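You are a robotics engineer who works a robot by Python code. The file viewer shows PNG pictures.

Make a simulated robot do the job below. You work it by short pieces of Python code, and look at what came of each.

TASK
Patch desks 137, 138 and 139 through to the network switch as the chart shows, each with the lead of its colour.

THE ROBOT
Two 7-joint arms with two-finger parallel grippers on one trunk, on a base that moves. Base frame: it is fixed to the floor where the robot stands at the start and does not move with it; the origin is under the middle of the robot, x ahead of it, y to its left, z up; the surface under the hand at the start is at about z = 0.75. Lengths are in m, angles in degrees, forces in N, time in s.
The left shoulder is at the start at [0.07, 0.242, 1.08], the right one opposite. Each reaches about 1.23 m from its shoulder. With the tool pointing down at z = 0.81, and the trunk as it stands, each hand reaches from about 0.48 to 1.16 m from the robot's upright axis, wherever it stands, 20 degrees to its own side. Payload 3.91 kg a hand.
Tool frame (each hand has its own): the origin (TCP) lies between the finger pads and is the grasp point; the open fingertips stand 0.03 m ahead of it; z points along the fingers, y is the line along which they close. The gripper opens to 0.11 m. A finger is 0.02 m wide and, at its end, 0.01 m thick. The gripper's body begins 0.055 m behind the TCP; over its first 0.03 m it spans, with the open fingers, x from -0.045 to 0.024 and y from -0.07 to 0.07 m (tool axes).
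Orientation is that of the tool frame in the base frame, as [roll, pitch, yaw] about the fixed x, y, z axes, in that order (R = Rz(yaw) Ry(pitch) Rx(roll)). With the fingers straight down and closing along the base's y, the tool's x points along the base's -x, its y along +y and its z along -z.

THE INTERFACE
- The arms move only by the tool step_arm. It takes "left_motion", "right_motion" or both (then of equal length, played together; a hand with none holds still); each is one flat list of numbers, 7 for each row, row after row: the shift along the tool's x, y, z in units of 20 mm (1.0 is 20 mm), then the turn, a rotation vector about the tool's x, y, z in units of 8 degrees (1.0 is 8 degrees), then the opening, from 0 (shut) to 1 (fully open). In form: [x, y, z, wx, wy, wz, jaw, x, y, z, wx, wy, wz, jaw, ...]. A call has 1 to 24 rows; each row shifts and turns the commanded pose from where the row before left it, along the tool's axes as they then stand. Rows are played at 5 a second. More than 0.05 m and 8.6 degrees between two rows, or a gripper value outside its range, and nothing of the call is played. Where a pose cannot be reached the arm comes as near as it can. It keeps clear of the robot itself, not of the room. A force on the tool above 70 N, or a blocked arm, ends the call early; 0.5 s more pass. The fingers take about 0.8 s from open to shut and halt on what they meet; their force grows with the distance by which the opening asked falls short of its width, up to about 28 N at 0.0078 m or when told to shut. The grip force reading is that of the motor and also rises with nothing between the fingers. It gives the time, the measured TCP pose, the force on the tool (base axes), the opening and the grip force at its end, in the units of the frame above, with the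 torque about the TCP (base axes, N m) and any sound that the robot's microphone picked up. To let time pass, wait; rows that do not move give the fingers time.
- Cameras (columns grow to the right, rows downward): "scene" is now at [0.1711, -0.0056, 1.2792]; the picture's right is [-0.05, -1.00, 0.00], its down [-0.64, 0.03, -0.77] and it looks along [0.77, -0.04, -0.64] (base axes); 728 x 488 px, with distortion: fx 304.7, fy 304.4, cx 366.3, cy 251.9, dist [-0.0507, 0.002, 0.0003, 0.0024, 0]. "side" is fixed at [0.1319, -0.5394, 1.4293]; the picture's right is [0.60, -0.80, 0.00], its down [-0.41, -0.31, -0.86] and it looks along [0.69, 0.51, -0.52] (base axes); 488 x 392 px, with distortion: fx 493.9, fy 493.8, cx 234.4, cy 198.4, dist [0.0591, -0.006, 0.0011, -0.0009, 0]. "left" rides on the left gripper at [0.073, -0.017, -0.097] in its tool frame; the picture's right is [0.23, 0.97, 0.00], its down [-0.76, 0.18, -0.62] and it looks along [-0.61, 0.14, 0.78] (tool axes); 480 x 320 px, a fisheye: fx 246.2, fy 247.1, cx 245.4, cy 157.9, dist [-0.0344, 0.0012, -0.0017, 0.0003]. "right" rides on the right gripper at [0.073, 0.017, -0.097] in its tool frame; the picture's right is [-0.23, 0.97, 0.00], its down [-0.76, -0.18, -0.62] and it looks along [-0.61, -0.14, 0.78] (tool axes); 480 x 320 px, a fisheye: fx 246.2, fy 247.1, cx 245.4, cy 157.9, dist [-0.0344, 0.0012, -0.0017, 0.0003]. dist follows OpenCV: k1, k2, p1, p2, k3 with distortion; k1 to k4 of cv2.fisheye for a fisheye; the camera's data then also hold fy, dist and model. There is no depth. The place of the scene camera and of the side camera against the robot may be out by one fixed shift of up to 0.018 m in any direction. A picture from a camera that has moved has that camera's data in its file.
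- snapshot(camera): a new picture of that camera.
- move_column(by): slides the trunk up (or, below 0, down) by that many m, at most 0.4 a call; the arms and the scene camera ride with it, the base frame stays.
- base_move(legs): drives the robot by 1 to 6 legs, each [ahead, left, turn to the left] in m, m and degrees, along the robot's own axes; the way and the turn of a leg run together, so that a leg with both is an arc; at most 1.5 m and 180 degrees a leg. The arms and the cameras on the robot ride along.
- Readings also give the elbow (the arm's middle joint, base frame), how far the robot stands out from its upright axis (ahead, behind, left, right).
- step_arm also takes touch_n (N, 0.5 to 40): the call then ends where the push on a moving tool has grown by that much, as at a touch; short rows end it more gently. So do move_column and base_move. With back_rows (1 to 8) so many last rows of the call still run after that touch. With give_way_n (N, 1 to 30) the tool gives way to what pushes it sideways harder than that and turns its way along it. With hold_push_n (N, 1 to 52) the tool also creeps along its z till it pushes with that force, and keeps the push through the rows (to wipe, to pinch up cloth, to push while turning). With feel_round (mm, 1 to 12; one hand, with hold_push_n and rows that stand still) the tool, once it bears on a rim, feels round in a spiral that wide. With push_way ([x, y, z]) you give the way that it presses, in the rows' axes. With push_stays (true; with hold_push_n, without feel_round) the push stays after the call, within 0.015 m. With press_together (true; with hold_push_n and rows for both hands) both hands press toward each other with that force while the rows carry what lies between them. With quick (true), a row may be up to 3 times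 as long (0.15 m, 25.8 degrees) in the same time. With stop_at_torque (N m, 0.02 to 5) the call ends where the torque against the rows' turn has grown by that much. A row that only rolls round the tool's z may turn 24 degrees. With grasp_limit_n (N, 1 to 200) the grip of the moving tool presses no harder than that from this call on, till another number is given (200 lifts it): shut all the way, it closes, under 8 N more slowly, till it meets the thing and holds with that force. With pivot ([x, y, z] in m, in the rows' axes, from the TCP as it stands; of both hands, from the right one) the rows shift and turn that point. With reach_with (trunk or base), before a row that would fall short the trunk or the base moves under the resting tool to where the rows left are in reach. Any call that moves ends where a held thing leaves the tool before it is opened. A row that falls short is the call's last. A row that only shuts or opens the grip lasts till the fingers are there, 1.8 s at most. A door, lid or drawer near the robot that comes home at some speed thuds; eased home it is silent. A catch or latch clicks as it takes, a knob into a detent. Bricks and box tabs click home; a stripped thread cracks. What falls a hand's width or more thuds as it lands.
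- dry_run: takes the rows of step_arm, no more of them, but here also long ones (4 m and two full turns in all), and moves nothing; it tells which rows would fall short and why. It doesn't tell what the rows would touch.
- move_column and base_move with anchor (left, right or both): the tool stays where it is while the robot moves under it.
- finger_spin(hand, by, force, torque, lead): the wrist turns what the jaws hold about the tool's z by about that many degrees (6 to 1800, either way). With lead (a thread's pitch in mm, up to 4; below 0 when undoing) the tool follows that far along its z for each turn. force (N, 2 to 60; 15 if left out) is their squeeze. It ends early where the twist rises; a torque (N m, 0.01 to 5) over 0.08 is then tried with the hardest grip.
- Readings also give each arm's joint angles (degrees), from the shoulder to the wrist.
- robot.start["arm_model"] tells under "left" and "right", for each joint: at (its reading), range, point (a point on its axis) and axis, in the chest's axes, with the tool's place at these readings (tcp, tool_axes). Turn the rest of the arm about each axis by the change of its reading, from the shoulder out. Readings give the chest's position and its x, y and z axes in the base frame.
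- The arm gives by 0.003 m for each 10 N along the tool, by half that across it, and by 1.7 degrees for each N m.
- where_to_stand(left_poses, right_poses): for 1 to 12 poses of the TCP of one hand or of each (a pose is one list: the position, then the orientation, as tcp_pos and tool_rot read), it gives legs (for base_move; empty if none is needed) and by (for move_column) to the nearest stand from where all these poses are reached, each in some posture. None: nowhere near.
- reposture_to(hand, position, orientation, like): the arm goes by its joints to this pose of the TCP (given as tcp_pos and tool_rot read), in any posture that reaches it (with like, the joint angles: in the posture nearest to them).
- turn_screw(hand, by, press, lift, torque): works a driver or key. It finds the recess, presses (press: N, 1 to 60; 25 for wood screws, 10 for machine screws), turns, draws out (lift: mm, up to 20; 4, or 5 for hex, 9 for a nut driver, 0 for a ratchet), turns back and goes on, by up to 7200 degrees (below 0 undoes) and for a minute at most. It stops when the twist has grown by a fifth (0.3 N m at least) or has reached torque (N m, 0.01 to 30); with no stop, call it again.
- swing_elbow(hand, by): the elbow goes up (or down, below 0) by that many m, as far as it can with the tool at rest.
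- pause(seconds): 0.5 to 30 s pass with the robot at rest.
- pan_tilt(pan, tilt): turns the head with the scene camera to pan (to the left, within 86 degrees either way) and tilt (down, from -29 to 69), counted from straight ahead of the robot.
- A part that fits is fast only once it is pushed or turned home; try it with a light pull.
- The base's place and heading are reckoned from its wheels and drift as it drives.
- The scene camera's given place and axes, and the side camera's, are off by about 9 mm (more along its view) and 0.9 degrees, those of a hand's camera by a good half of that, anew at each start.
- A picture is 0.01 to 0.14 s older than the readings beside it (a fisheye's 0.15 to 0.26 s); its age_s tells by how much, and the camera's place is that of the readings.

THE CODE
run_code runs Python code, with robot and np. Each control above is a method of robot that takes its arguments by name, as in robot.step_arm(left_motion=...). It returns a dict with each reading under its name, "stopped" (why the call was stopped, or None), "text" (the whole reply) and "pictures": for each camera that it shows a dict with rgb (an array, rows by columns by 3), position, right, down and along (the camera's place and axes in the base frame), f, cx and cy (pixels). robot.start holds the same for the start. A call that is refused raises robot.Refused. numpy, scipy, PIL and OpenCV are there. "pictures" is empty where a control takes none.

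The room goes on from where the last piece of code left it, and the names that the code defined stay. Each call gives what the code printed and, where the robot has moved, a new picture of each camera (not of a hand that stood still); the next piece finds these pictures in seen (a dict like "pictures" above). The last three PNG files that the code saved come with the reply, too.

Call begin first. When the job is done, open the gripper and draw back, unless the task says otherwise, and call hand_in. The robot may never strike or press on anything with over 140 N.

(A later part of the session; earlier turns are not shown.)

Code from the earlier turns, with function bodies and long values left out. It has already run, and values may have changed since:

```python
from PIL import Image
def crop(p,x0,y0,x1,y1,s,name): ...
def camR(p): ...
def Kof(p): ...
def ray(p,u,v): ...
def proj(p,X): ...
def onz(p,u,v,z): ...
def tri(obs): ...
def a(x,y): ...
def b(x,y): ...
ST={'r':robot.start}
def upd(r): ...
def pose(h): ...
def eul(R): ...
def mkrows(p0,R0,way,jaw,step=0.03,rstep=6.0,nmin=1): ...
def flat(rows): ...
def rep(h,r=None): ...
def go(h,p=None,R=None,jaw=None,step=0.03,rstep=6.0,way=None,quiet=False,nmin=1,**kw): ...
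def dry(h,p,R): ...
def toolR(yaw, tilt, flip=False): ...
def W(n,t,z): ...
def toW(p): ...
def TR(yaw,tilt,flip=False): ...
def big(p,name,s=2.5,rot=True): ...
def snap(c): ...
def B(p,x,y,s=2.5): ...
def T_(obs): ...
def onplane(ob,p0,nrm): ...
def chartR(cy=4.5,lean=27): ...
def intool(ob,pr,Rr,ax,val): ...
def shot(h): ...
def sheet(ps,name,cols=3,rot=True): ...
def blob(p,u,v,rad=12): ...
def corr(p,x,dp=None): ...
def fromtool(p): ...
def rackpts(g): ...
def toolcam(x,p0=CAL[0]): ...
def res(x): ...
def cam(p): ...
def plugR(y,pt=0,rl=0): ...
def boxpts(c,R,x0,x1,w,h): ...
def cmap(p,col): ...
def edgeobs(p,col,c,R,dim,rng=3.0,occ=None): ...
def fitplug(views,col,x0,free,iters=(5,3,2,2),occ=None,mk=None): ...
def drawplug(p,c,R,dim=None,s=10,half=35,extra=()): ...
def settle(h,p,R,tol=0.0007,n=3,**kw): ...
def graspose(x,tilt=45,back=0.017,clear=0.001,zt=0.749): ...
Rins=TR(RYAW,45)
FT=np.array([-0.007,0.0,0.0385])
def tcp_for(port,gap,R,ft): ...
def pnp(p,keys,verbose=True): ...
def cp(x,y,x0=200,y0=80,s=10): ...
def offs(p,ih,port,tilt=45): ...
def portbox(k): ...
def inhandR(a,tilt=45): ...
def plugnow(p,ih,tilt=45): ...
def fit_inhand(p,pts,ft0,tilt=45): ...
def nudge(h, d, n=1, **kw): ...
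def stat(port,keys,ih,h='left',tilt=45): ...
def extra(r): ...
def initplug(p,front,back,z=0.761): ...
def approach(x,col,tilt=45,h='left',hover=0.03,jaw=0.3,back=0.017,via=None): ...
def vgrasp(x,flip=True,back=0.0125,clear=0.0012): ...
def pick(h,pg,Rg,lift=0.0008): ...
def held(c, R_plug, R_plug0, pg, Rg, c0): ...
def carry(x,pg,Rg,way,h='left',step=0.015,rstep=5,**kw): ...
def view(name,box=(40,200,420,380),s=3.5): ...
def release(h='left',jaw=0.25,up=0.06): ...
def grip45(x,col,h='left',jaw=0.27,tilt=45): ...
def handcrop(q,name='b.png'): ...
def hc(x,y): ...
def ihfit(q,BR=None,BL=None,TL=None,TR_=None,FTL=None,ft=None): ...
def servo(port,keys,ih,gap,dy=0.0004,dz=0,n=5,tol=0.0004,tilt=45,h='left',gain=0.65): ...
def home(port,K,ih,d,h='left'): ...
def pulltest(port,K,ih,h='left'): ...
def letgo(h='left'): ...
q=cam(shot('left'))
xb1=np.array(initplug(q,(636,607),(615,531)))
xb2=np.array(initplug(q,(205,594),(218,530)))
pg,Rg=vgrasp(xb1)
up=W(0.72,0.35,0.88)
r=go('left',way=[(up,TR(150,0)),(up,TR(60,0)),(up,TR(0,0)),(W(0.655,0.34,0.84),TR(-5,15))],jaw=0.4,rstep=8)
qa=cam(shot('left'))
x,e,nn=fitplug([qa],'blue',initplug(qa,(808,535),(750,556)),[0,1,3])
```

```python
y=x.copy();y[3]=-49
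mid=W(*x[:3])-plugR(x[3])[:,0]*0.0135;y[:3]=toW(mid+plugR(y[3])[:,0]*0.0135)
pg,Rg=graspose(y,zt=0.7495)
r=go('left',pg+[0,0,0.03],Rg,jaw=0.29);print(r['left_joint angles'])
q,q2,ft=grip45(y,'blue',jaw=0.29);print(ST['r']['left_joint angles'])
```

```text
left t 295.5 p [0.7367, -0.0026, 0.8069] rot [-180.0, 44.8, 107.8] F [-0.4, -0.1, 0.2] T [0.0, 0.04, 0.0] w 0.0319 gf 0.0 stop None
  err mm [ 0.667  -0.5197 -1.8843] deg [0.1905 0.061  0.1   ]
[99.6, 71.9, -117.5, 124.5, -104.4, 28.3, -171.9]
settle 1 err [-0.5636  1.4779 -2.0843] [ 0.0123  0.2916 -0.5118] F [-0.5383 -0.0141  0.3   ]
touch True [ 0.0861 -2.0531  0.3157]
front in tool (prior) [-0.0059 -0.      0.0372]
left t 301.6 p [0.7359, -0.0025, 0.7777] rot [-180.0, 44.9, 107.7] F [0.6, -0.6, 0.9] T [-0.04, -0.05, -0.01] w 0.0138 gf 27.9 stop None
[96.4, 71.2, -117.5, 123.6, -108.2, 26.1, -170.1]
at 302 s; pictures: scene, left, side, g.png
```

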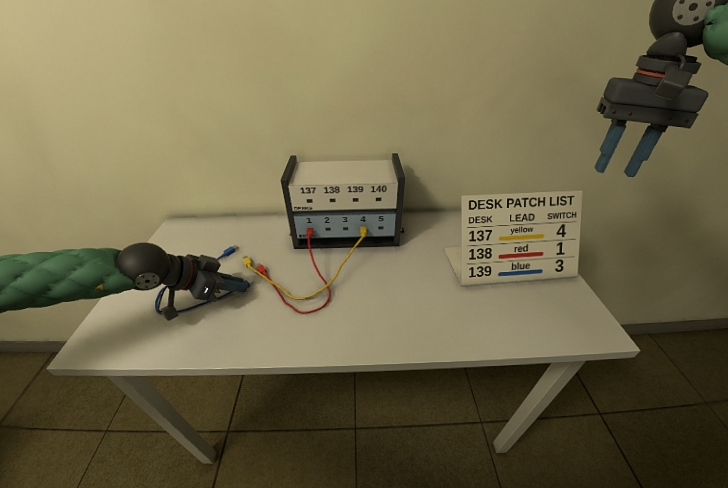

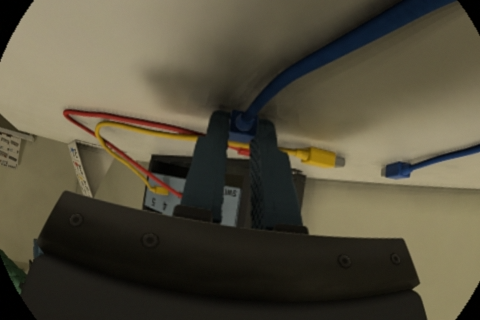

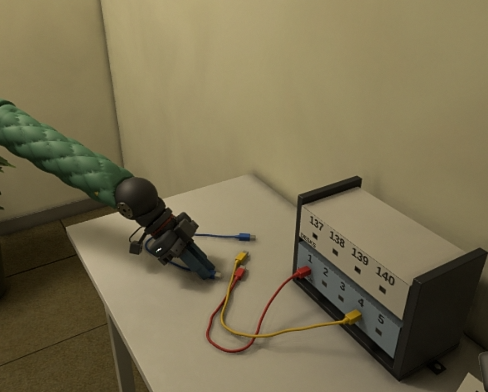

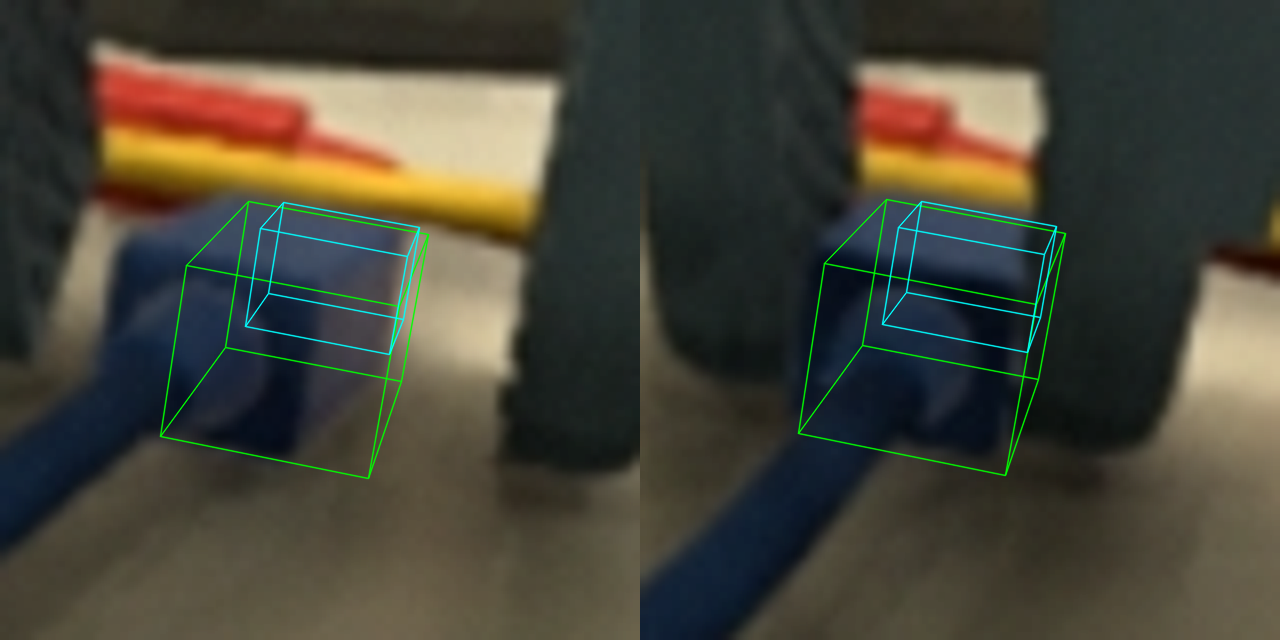

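```python
pe,Re=pose('left')
r=go('left',way=[(pe+[0,0,0.025],TR(-45,45)),(W(0.66,0.26,0.90),TR(-25,45)),(W(0.65,0.2,1.0),TR(-15,45))],step=0.015,rstep=4)
view('c.png')
r=go('left',way=[(W(0.67,0.08,0.99),TR(-5,45)),(W(0.73,0.04,0.94),Rins),(tcp_for('3',0.03,Rins,FT),Rins)],step=0.015,rstep=4)
q3=cam(shot('left'));big(q3,'a.png');handcrop(q3)
```

```text
left t 306.0 p [0.6742, -0.0751, 1.0006] rot [179.9, 45.0, 141.9] F [0.1, 0.3, 0.5] T [-0.04, 0.0, 0.03] w 0.0138 gf 28.1 stop None
  err mm [-1.8992 -1.6847  0.6   ] deg [ 0.0556 -0.0437  0.2707]
left t 311.2 p [0.7096, -0.2743, 0.8407] rot [179.8, 45.1, 157.3] F [0.4, 0.2, -0.7] T [0.01, -0.03, -0.02] w 0.0138 gf 28.1 stop None
  err mm [ 2.8822 -0.8772  1.0155] deg [ 0.0923 -0.1465 -0.2523]
at 312 s; pictures: scene, left, side, c.png, a.png, b.png
```

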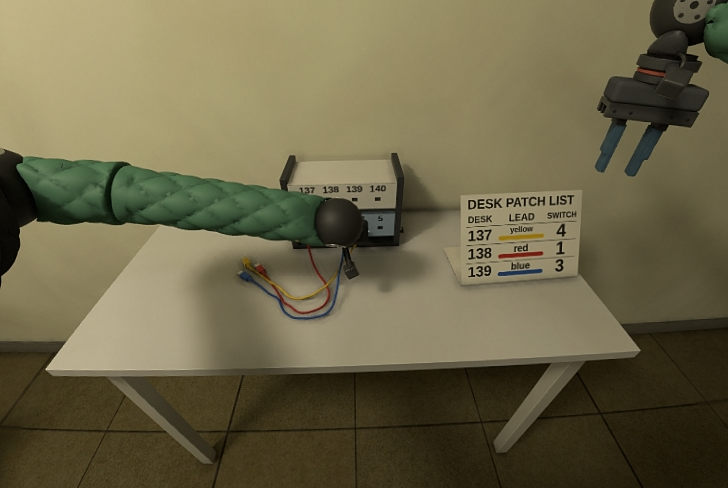

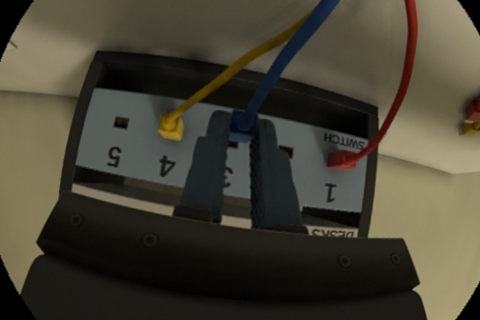

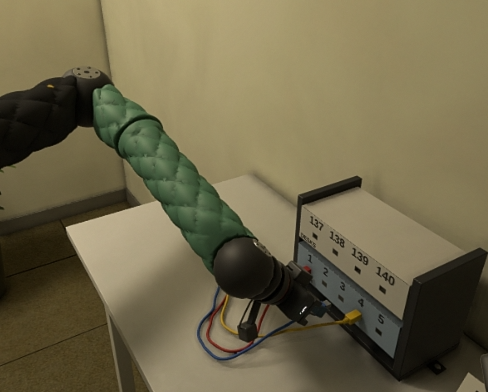

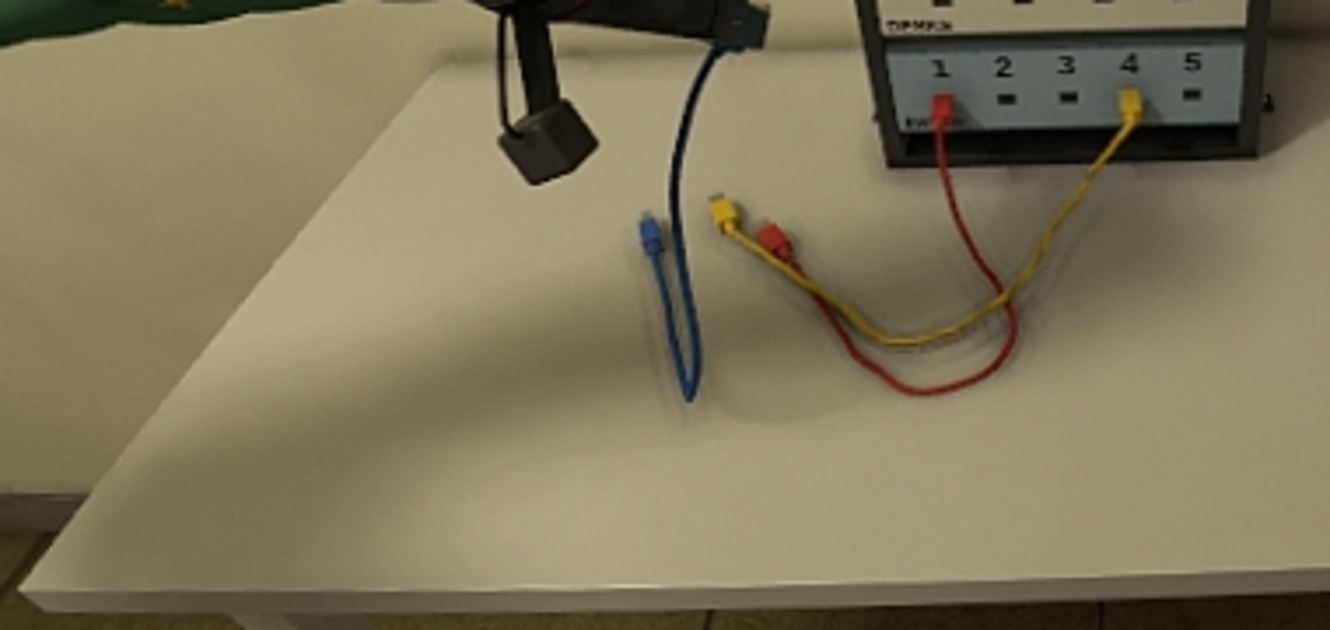

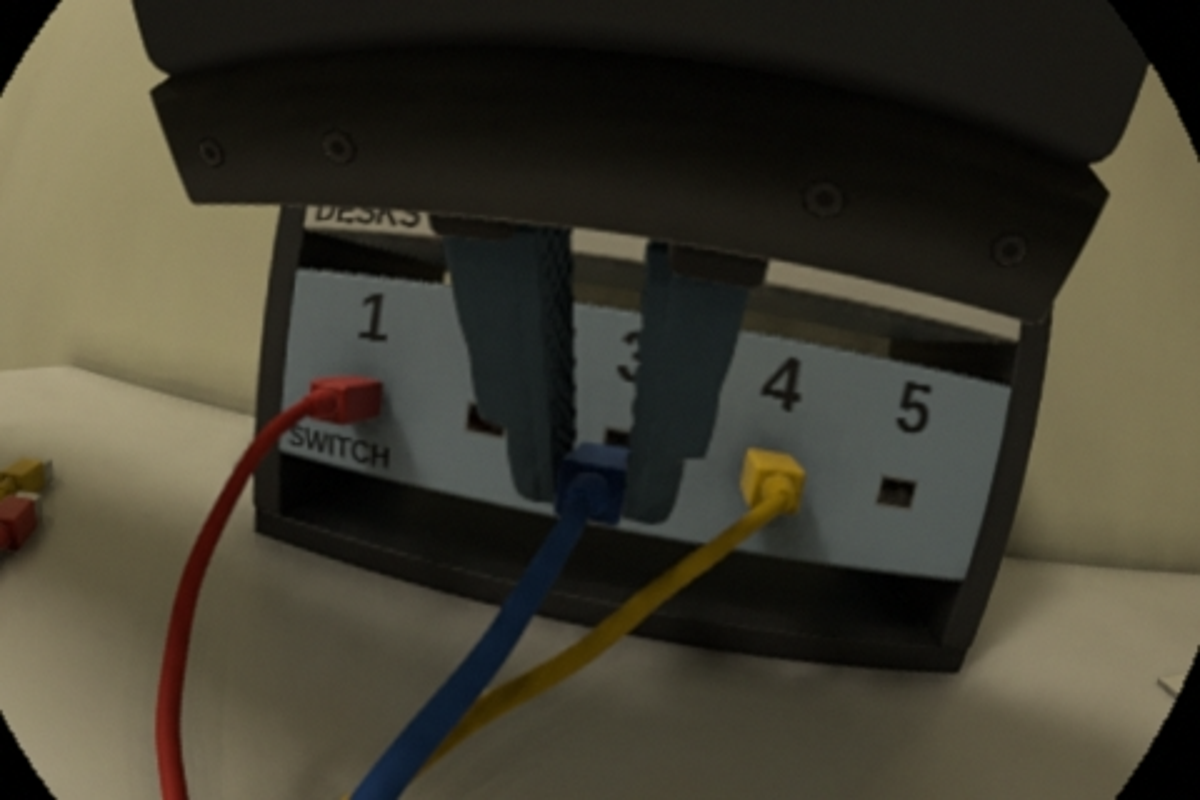

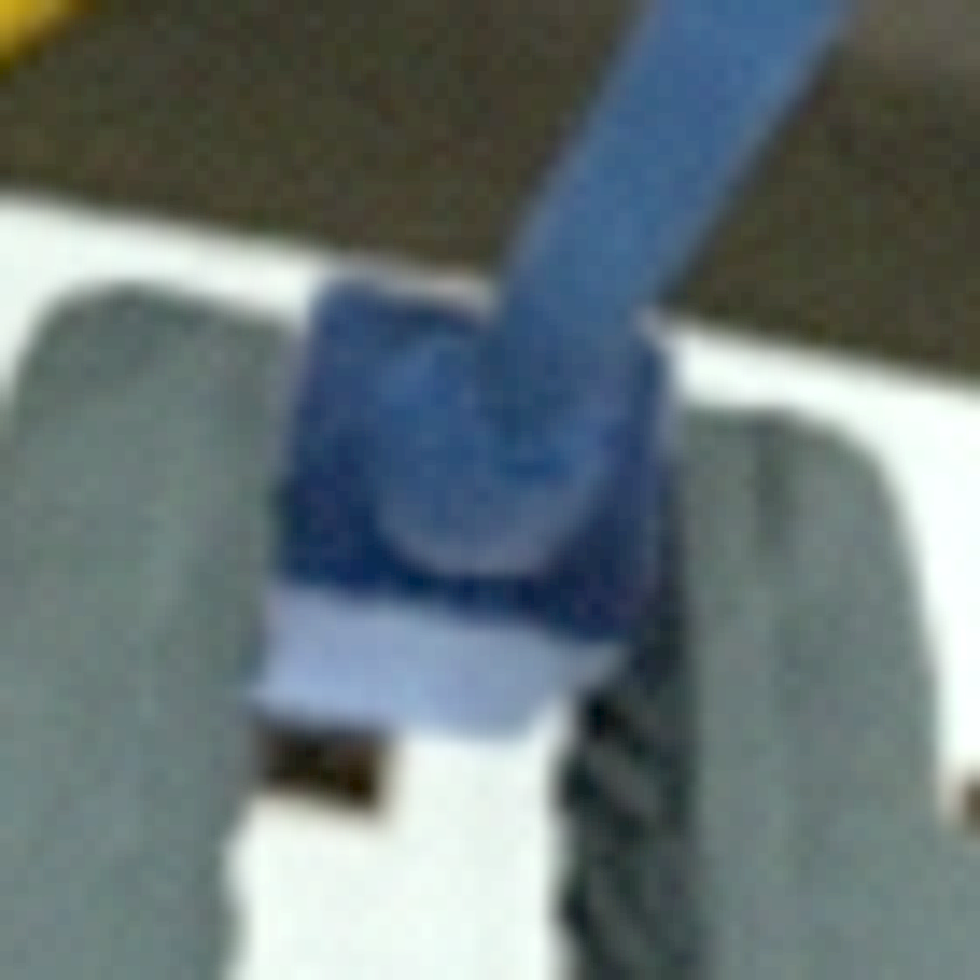

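```python
ih=ihfit(q3,BR=(318,268),BL=(682,340),TL=(640,648),TR_=(278,583),FTL=(530,748),ft=np.array([-0.007,0,0.0378]))
c=servo('3',['5'],ih,0.006,n=1)
K=['2','5']
c=servo('3',K,ih,0.003,dy=0.0003,dz=0.0002)
Image.fromarray(drawplug(c,*plugnow(c,ih),extra=[portbox('3')])).save('a.png')
r=nudge('left',[0.008,0,0],n=8,touch_n=6);print(extra(r)[1:])
c,d=stat('3',K,ih)
```

```text
inhand [-0.007   0.0014  0.0375  0.2864 -1.0693] [ 0.19  0.65  0.03  0.27  0.15 -0.43 -0.41 -0.37  0.04 -0.12 -0.01  0.24 -0.04 -0.09  0.04 -0.13]
pnp px [-0.   -0.01] tcp shift [-0.2075 -0.2912 -0.8817] rot [ 0.0439  0.1356 -0.0551]
tip-port mm [-27.9752   1.477    0.359 ] ang(yaw,pitch,roll) [-0.4066  0.3213 -0.8827]
tip-port mm [-6.2577  0.2665  0.011 ] ang(yaw,pitch,roll) [ 0.3781 -0.1755 -0.7533]
pnp px [ 0.06 -0.08 -0.04  0.07] tcp shift [-2.4541  1.6545 -1.3695] rot [-0.9778  0.1957  0.3978]
tip-port mm [-8.8652  1.2202 -1.2102] ang(yaw,pitch,roll) [ 0.69    0.0067 -1.7613]
tip-port mm [-1.0528  0.3191  1.1722] ang(yaw,pitch,roll) [-0.2279 -0.0554  0.0982]
tip-port mm [-1.8238  0.7711 -0.479 ] ang(yaw,pitch,roll) [-0.3046  0.1254  0.0661]
tip-port mm [-3.0398 -0.392   0.2391] ang(yaw,pitch,roll) [-0.2154  0.1668  0.1059]
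tip-port mm [-3.0798 -0.3688  0.2395] ang(yaw,pitch,roll) [-0.2239  0.1667  0.1014]
tip-port mm [-3.8916  0.1475  0.132 ] ang(yaw,pitch,roll) [-0.1688 -0.0282  0.1193]
[]
tip-port mm [2.9466 0.2005 0.492 ] ang(yaw,pitch,roll) [-0.2885  0.2235  0.0202]
   F [-2.8775 -0.0996 -1.5   ] T [-0.0195  0.1001 -0.01  ] w 0.0138 tcp [0.7915 0.0271 0.8389]
at 322 s; pictures: scene, left, side, a.png
```

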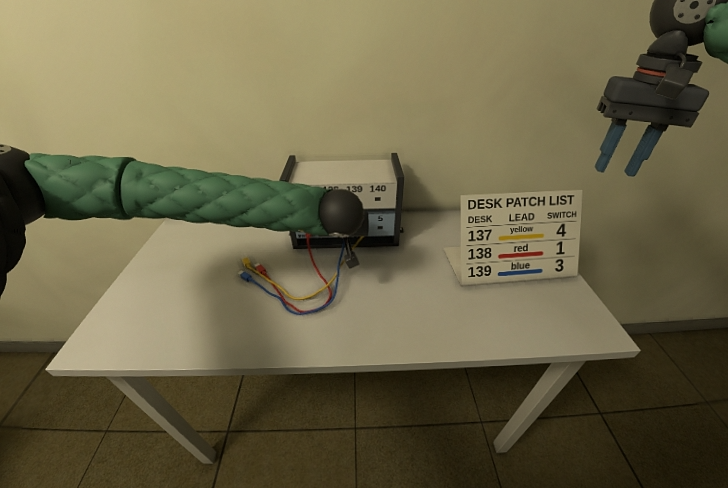

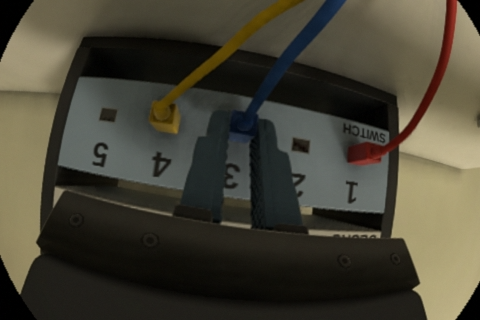

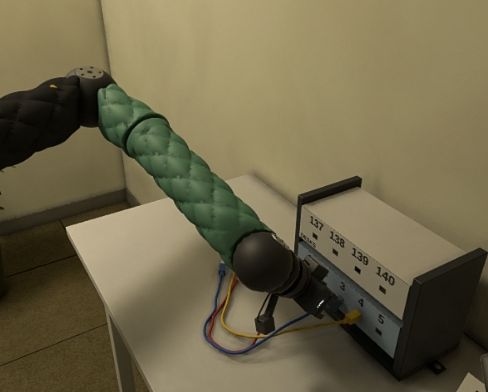

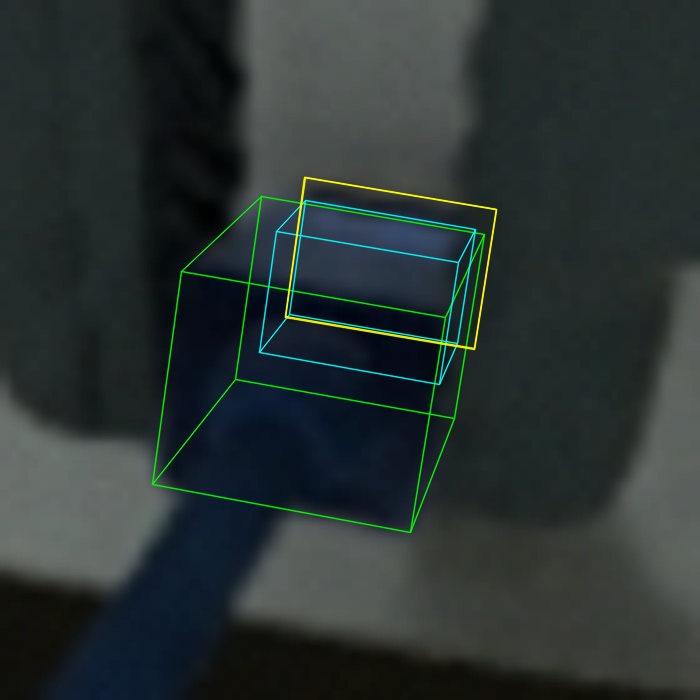

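```python
c,d=home('3',K,ih,d)
if d[0]>0.0100:
    c,d=pulltest('3',K,ih)
    if d[0]>0.0100:
        letgo()
        r=go('left',way=[(W(0.70,0.1,0.93),TR(0,35)),(W(0.745,0.275,0.86),TR(30,10))],jaw=0.7)
        qa=cam(shot('left'));big(qa,'a.png');view('b.png')
```

```text
['heard: snap', "stopped in row 10 (left hand): the force on the tool changed by as much as was asked; the commanded pose now lies on the row's line, as far along as the tool got"] [-1.5609  0.1162 -2.    ]
tip-port mm [10.6227  0.0219  0.4618] ang(yaw,pitch,roll) [-0.1575  0.4378  0.1638]
   F [-3.7102 -0.4412 -1.2   ] T [0.0209 0.1599 0.01  ] w 0.0138 tcp [0.7978 0.0271 0.8403]
[]
tip-port mm [10.5435  0.0232  0.4529] ang(yaw,pitch,roll) [-0.2465  0.026   0.0902]
   F [ 6.5782 -2.5976 -3.1   ] T [-0.0327 -0.0783 -0.09  ] w 0.0138 tcp [0.7976 0.0272 0.8399]
tip-port mm [10.6729  0.1155  0.4155] ang(yaw,pitch,roll) [-0.2326  0.0405  0.1433]
   F [-0.6571  0.8113  0.3   ] T [ 0.0114 -0.0278  0.04  ] w 0.0138 tcp [0.7976 0.0271 0.84  ]
[]
left t 332.7 p [0.7939, -0.0445, 0.8572] rot [-180.0, 9.7, -173.6] F [-0.4, -0.1, -0.2] T [-0.01, 0.01, 0.04] w 0.0771 gf 0.1 stop None
  err mm [ 0.8824 -2.3914 -2.8   ] deg [-0.0342  0.298  -0.3   ]
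at 333 s; pictures: scene, left, side, a.png, b.png
```

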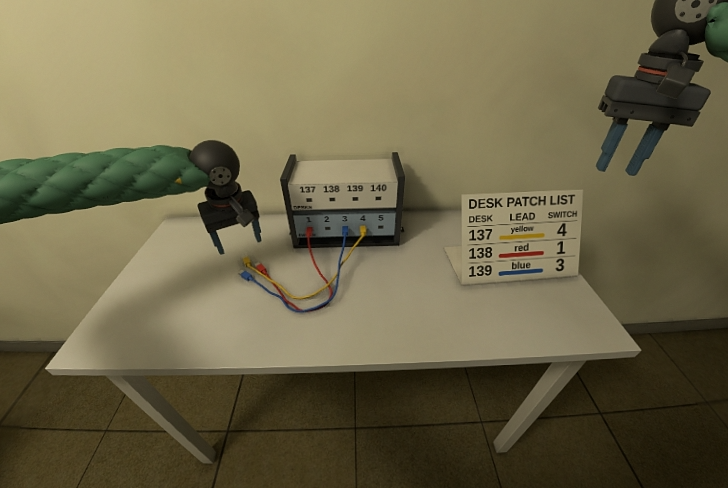

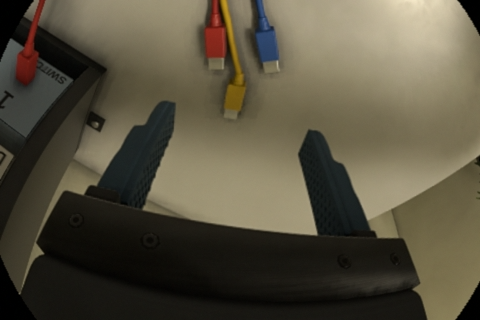

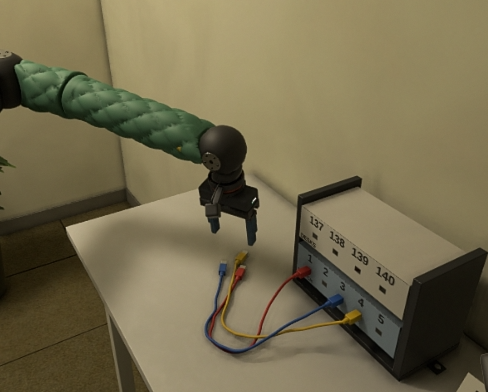

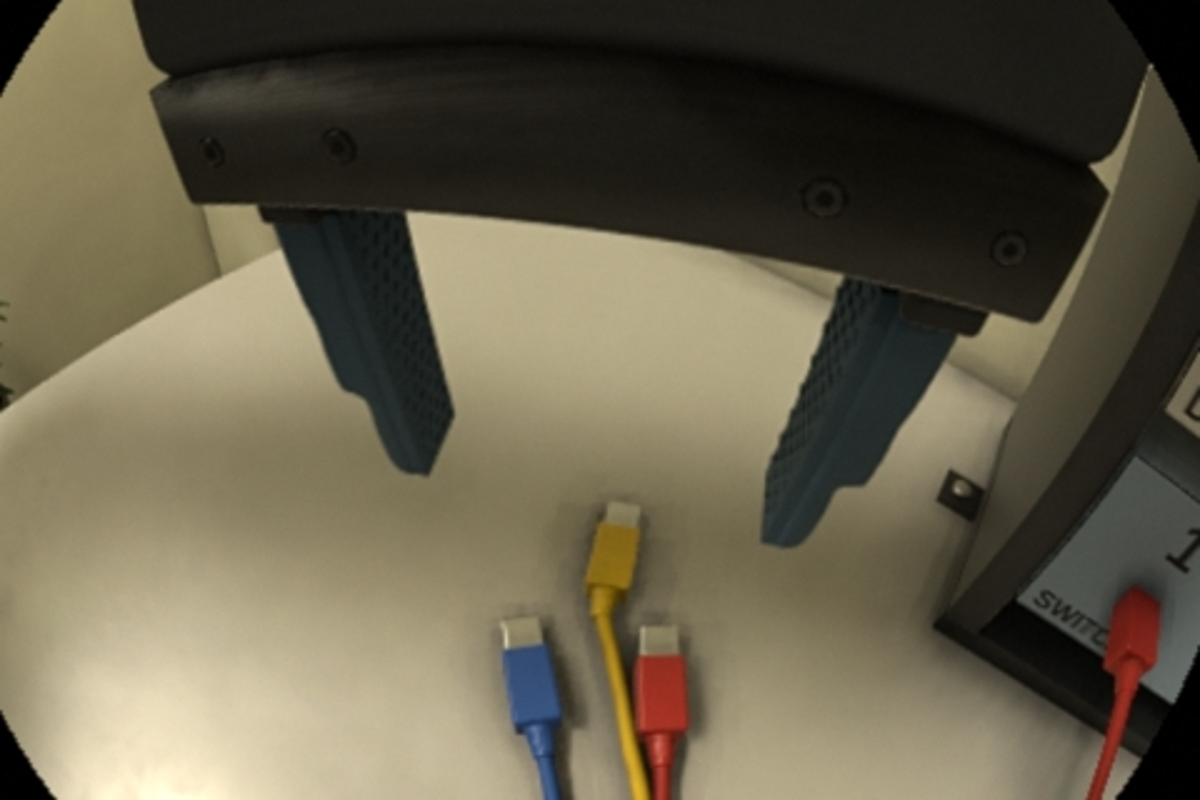

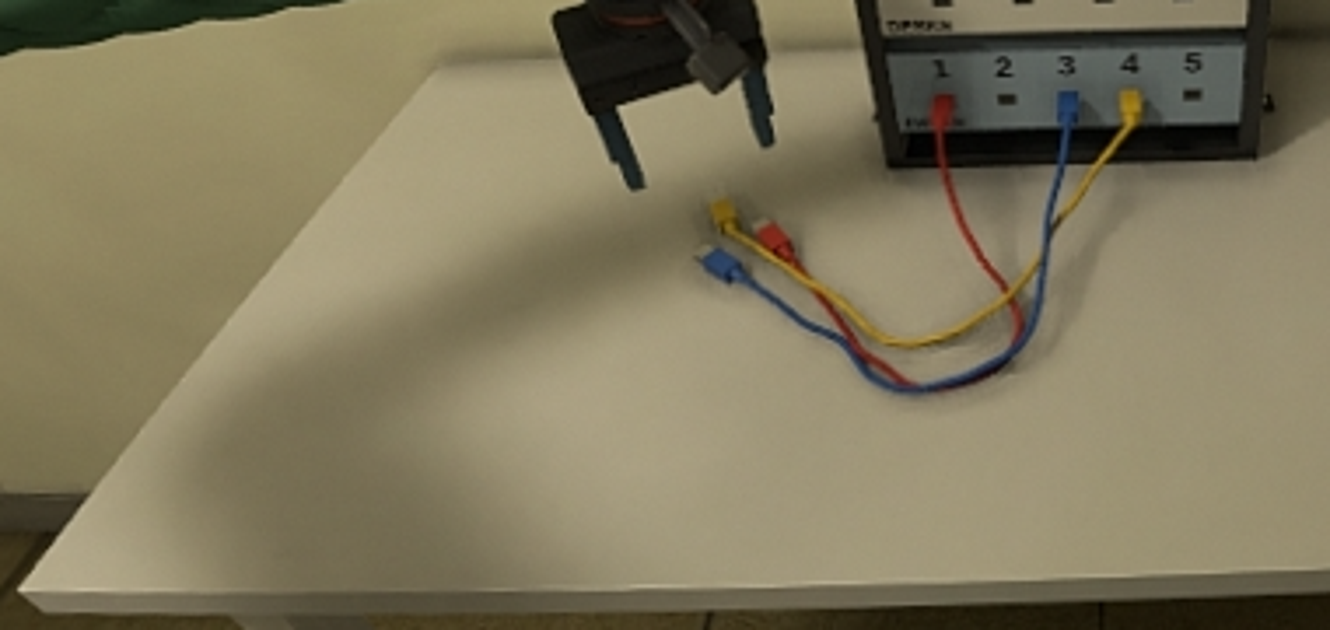

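```python
xb,e,nn=fitplug([qa],'blue',initplug(qa,(524,648),(538,720)),[0,1,3]);print(xb,e,nn)
xy,e,nn=fitplug([qa],'yellow',initplug(qa,(619,526),(608,584)),[0,1,3]);print(xy,e,nn)
xr,e,nn=fitplug([qa],'red',initplug(qa,(660,657),(663,729)),[0,1,3]);print(xr,e,nn)
Image.fromarray(np.hstack([drawplug(qa,W(*x[:3]),plugR(*x[3:6]),s=6) for x in (xb,xy,xr)])).save('a.png')
for x in (xb,xy,xr): print(dry('left',*graspose(x))[:200])
```

```text
[ 0.7266  0.2825  0.7555 54.6737  0.      0.      0.025   0.0143  0.012 ] 0.6482286178257171 [36]
[ 0.7844  0.2907  0.7555 27.6717  0.      0.      0.025   0.0143  0.012 ] 0.593004069424774 [36]
[ 0.7543  0.2486  0.7555 37.976   0.      0.      0.025   0.0143  0.012 ] 0.7347312269946009 [31]
every row is in reach
every row is in reach
every row is in reach
at 333 s; pictures: scene, side, a.png
```

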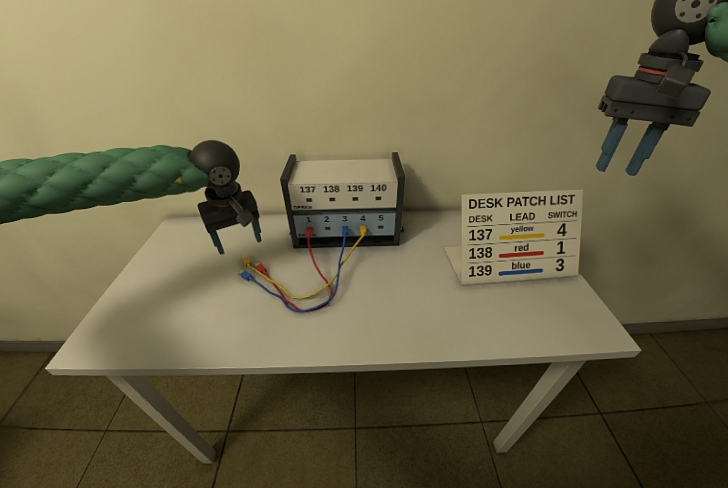

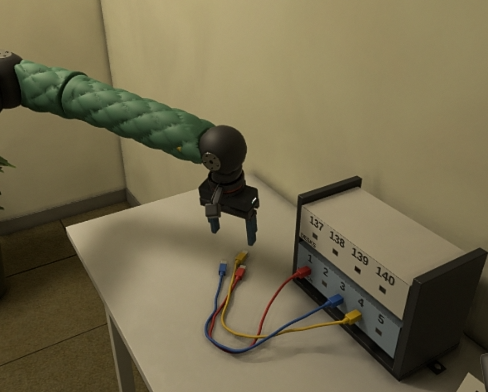

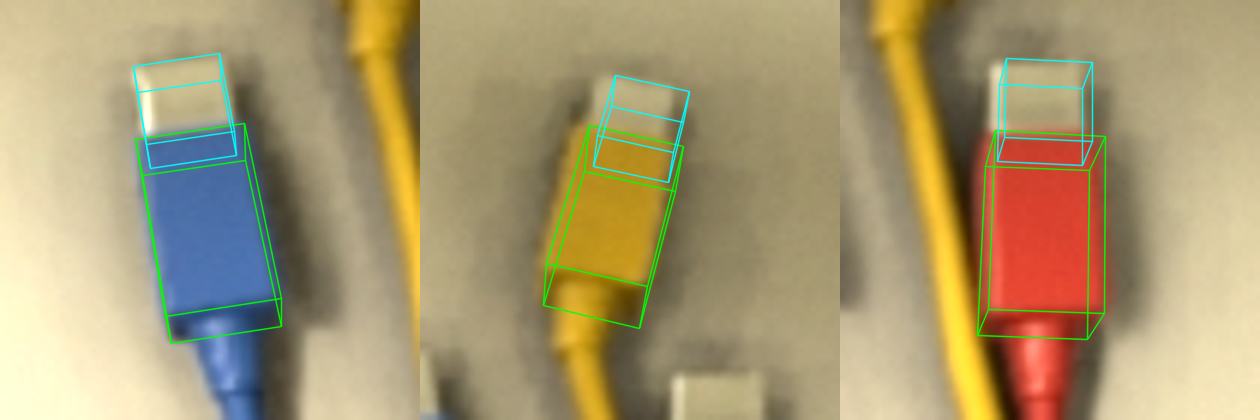

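```python
xb[3]=53
x2,qb=approach(xb,'blue',hover=0.025,jaw=0.22,via=[(W(0.715,0.265,0.84),TR(45,35))])
print(toW(ST['r']['left_elbow']))
```

```text
at [ 0.7221  0.2742 23.9157] [93.8, 45.4, -111.1, 121.5, -132.1, 102.8, -48.8]
refit [ 0.7275  0.2818  0.7555 54.4166  0.      0.      0.025   0.0143  0.012 ] 0.3050396232896 [47]
[0.4714 0.6069 1.096 ]
at 336 s; pictures: scene, left, side, a.png
```

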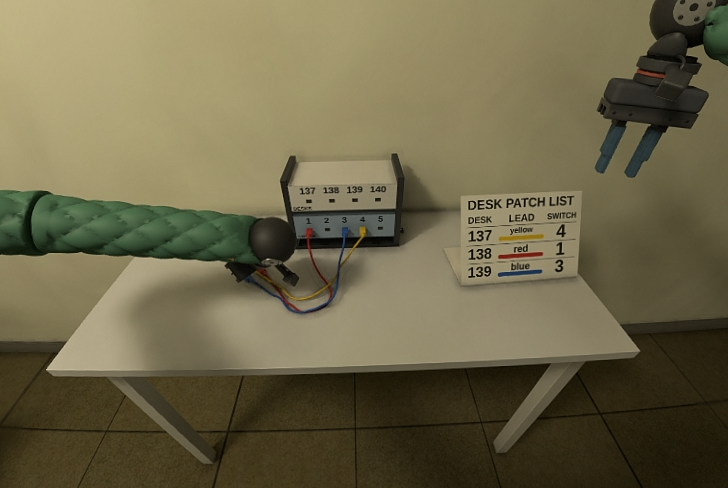

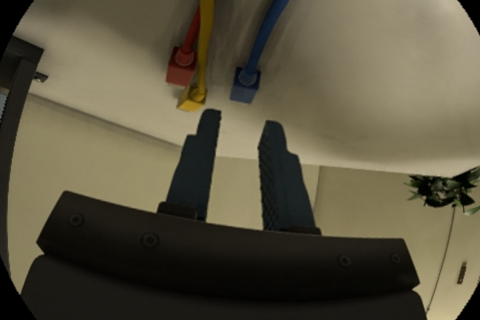

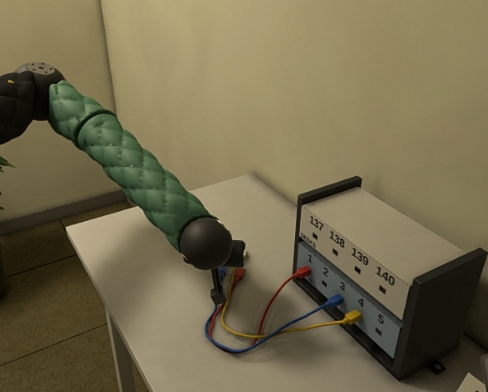

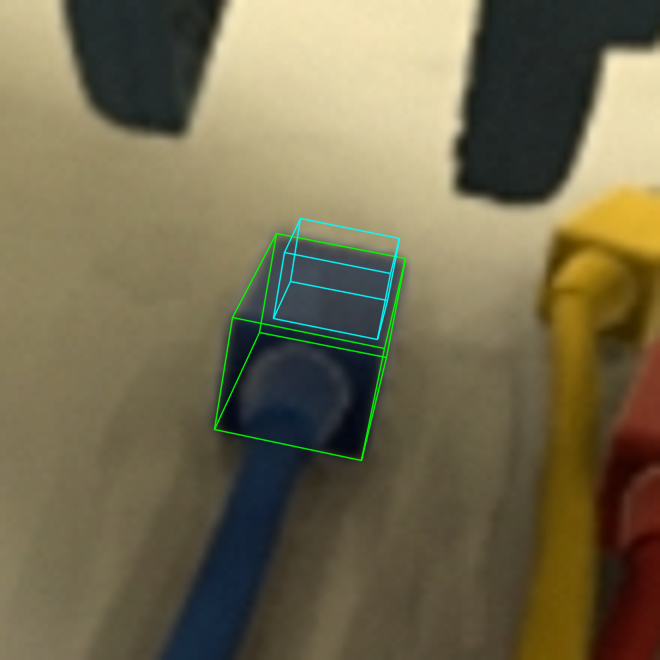

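```python
xx,e,nn=fitplug([qa,qb],'blue',x2,[0,1,3]);print(xx,e,nn)
q,q2,ft=grip45(xx,'blue',jaw=0.22)
```

```text
[ 0.7275  0.2819  0.7555 54.2396  0.      0.      0.025   0.0143  0.012 ] 0.66220732150437 [34, 47]
settle 1 err [-0.505  -0.9249 -0.3843] [ 0.0803 -0.2313  0.1187] F [0.4183 1.0512 0.2   ]
touch True [ 0.2934  0.5078 -0.7843]
front in tool (prior) [-0.0058 -0.0001  0.0375]
left t 341.4 p [0.7521, -0.0432, 0.7783] rot [179.5, 44.8, -149.5] F [-0.5, -0.5, 0.3] T [0.03, -0.02, -0.01] w 0.0139 gf 27.8 stop None
at 341 s; pictures: scene, left, side, g.png
```

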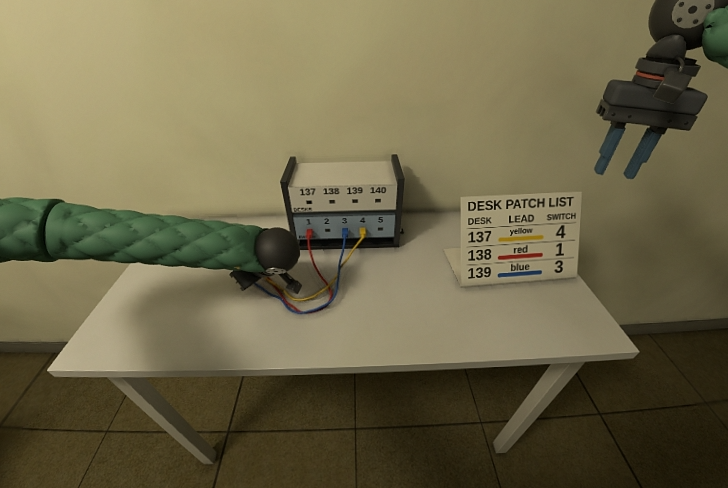

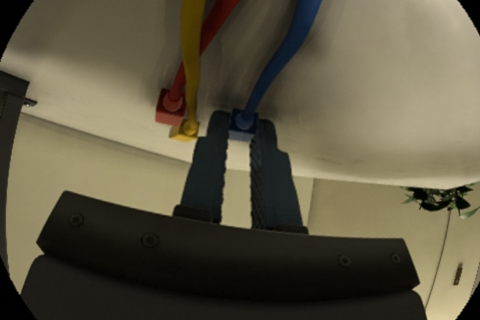

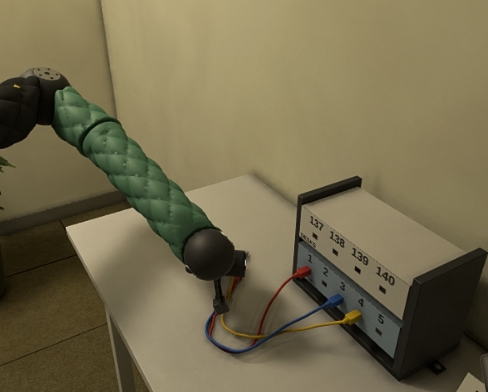

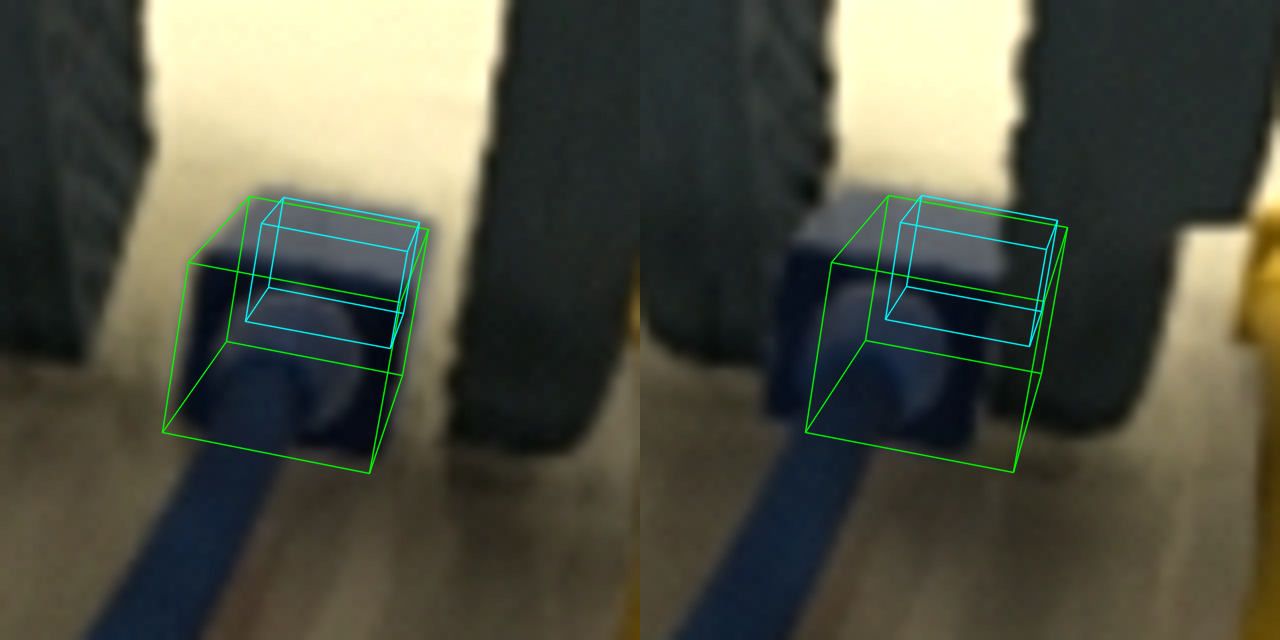

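```python
pe,Re=pose('left')
r=go('left',way=[(pe+[0,0,0.03],Re),(W(0.715,0.24,0.90),TR(35,45)),(W(0.74,0.13,0.96),TR(10,45)),(tcp_for('139',0.03,Rins,FT),Rins)],step=0.015,rstep=4)
q3=cam(shot('left'));big(q3,'a.png');handcrop(q3)
```

```text
left t 348.0 p [0.6966, -0.3004, 0.9276] rot [-179.9, 45.1, 157.8] F [0.4, 0.3, -0.1] T [0.04, -0.02, 0.02] w 0.0139 gf 27.4 stop None
  err mm [ 0.5541 -0.9646  2.4659] deg [-0.1033 -0.0658  0.0354]
at 349 s; pictures: scene, left, side, a.png, b.png
```

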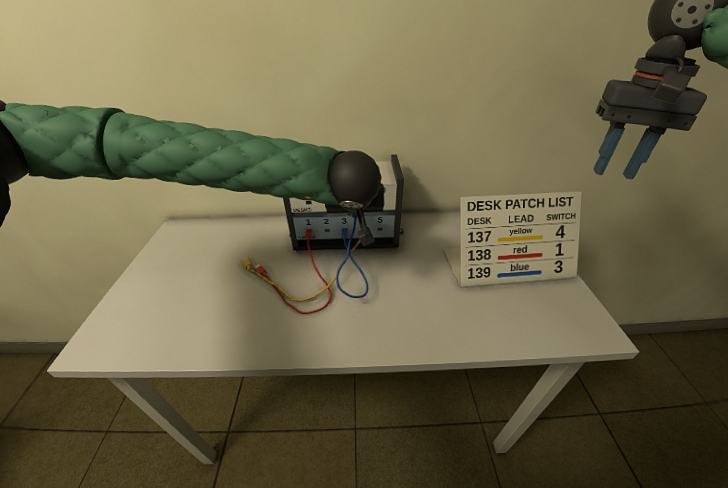

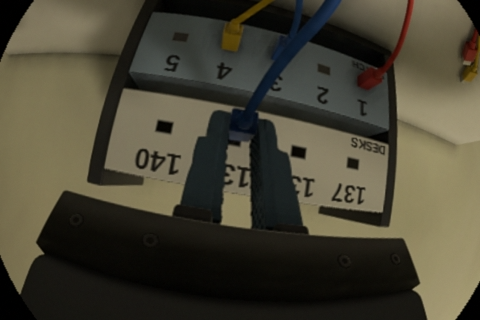

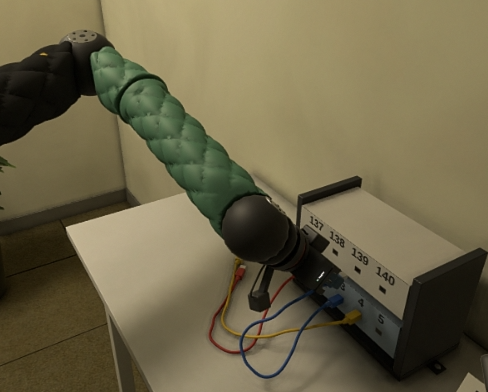

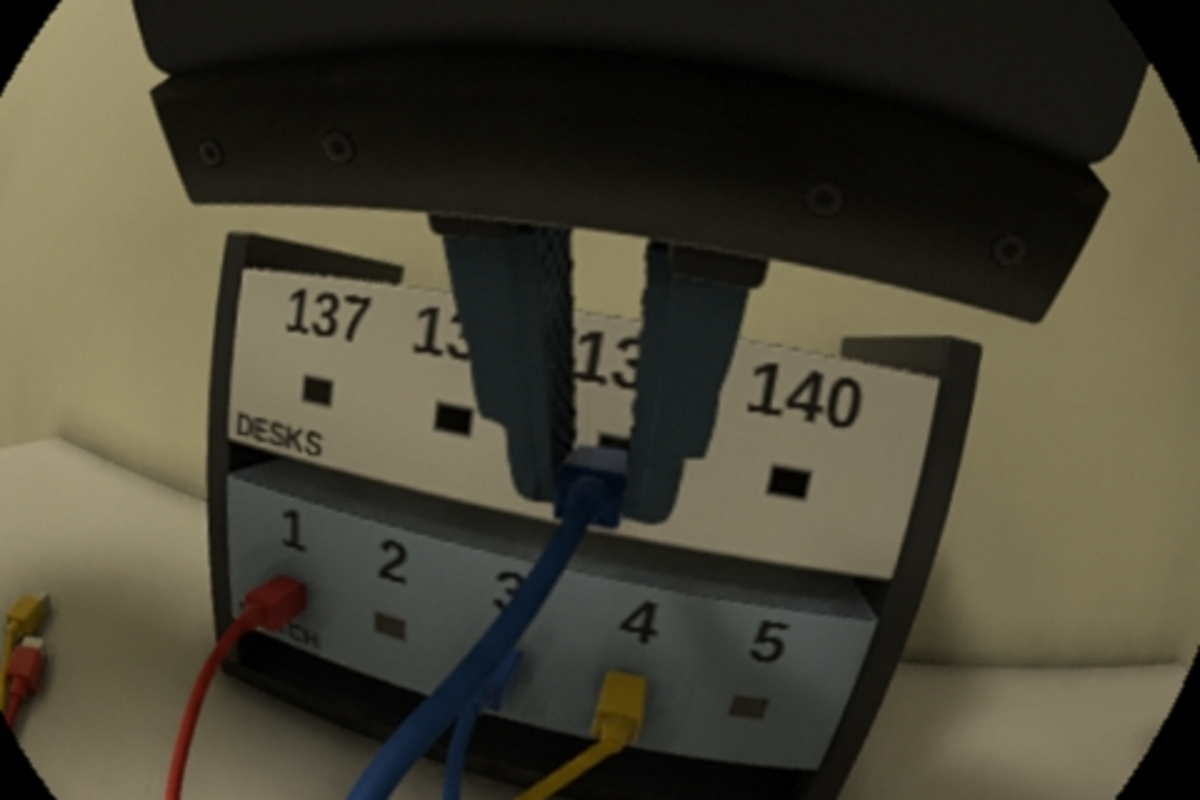

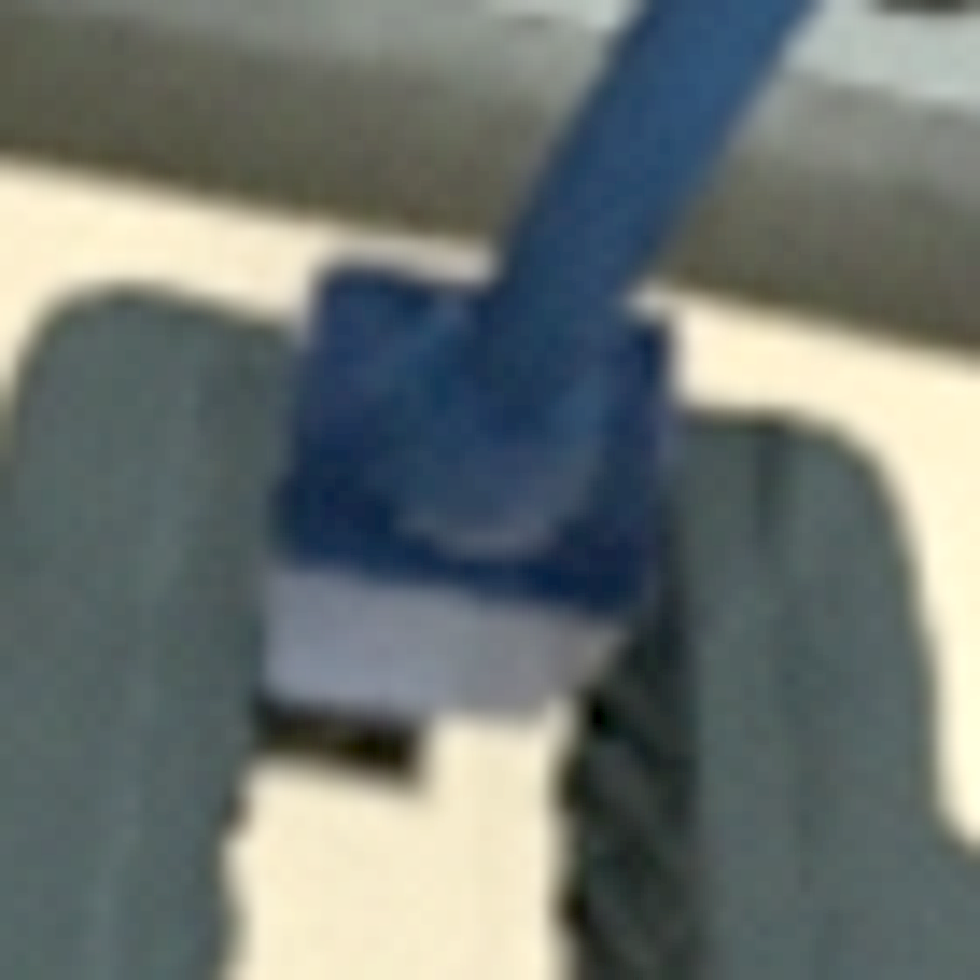

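```python
ih=ihfit(q3,BR=(320,255),BL=(682,318),TL=(640,628),TR_=(275,568),FTL=(540,728),ft=np.array([-0.007,0,0.0382]))
K=['137','138','140']
c=servo('139',K,ih,0.003,dy=0.0002,dz=0.0002)
Image.fromarray(drawplug(c,*plugnow(c,ih),extra=[portbox('139')])).save('a.png')
r=nudge('left',[0.008,0,0],n=8,touch_n=6);print(extra(r)[1:])
c,d=stat('139',K,ih)
if d[0]>0.002: c,d=home('139',K,ih,d)
```

```text
inhand [-0.0065  0.0014  0.0383  0.7632 -1.7388] [ 0.01  0.48 -0.01  0.46  0.34 -0.38  0.01 -0.38 -0.45 -0.19  0.09  0.23  0.01 -0.12  0.1  -0.22]
pnp px [ 0.02  0.01 -0.04 -0.02  0.01  0.01] tcp shift [ 0.4001 -1.104  -0.1668] rot [-0.051   0.0115 -0.1276]
tip-port mm [-29.0116  -0.5362   1.8879] ang(yaw,pitch,roll) [-0.0937  0.6755 -1.8602]
tip-port mm [-3.308   1.2217  0.3481] ang(yaw,pitch,roll) [-0.0538  0.4184 -1.1684]
tip-port mm [-3.2735  1.1061  0.3264] ang(yaw,pitch,roll) [-0.0528  0.4174 -1.1777]
tip-port mm [-2.159   0.3132 -0.8654] ang(yaw,pitch,roll) [-0.0399  0.3692 -1.1777]
tip-port mm [-2.9012  0.45   -0.4367] ang(yaw,pitch,roll) [ 0.0941  0.3137 -1.1453]
tip-port mm [-2.7984  0.6295  0.0138] ang(yaw,pitch,roll) [ 0.0881  0.3082 -1.1622]
[]
tip-port mm [ 4.6104  0.1118 -0.2077] ang(yaw,pitch,roll) [-0.0831  0.6097 -1.2391]
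   F [-3.3638 -1.8124 -2.6   ] T [-0.0363  0.1148 -0.07  ] w 0.0138 tcp [ 0.7913 -0.0004  0.9251]
['heard: snap'] [-11.0759  -1.1932  -2.7   ]
tip-port mm [11.9638 -0.118  -0.1672] ang(yaw,pitch,roll) [-0.2216  0.7738 -1.1802]
   F [-11.1732  -0.6927  -1.7   ] T [-0.0344  0.321  -0.07  ] w 0.0138 tcp [0.799  0.0002 0.9249]
at 360 s; pictures: scene, left, side, a.png
```

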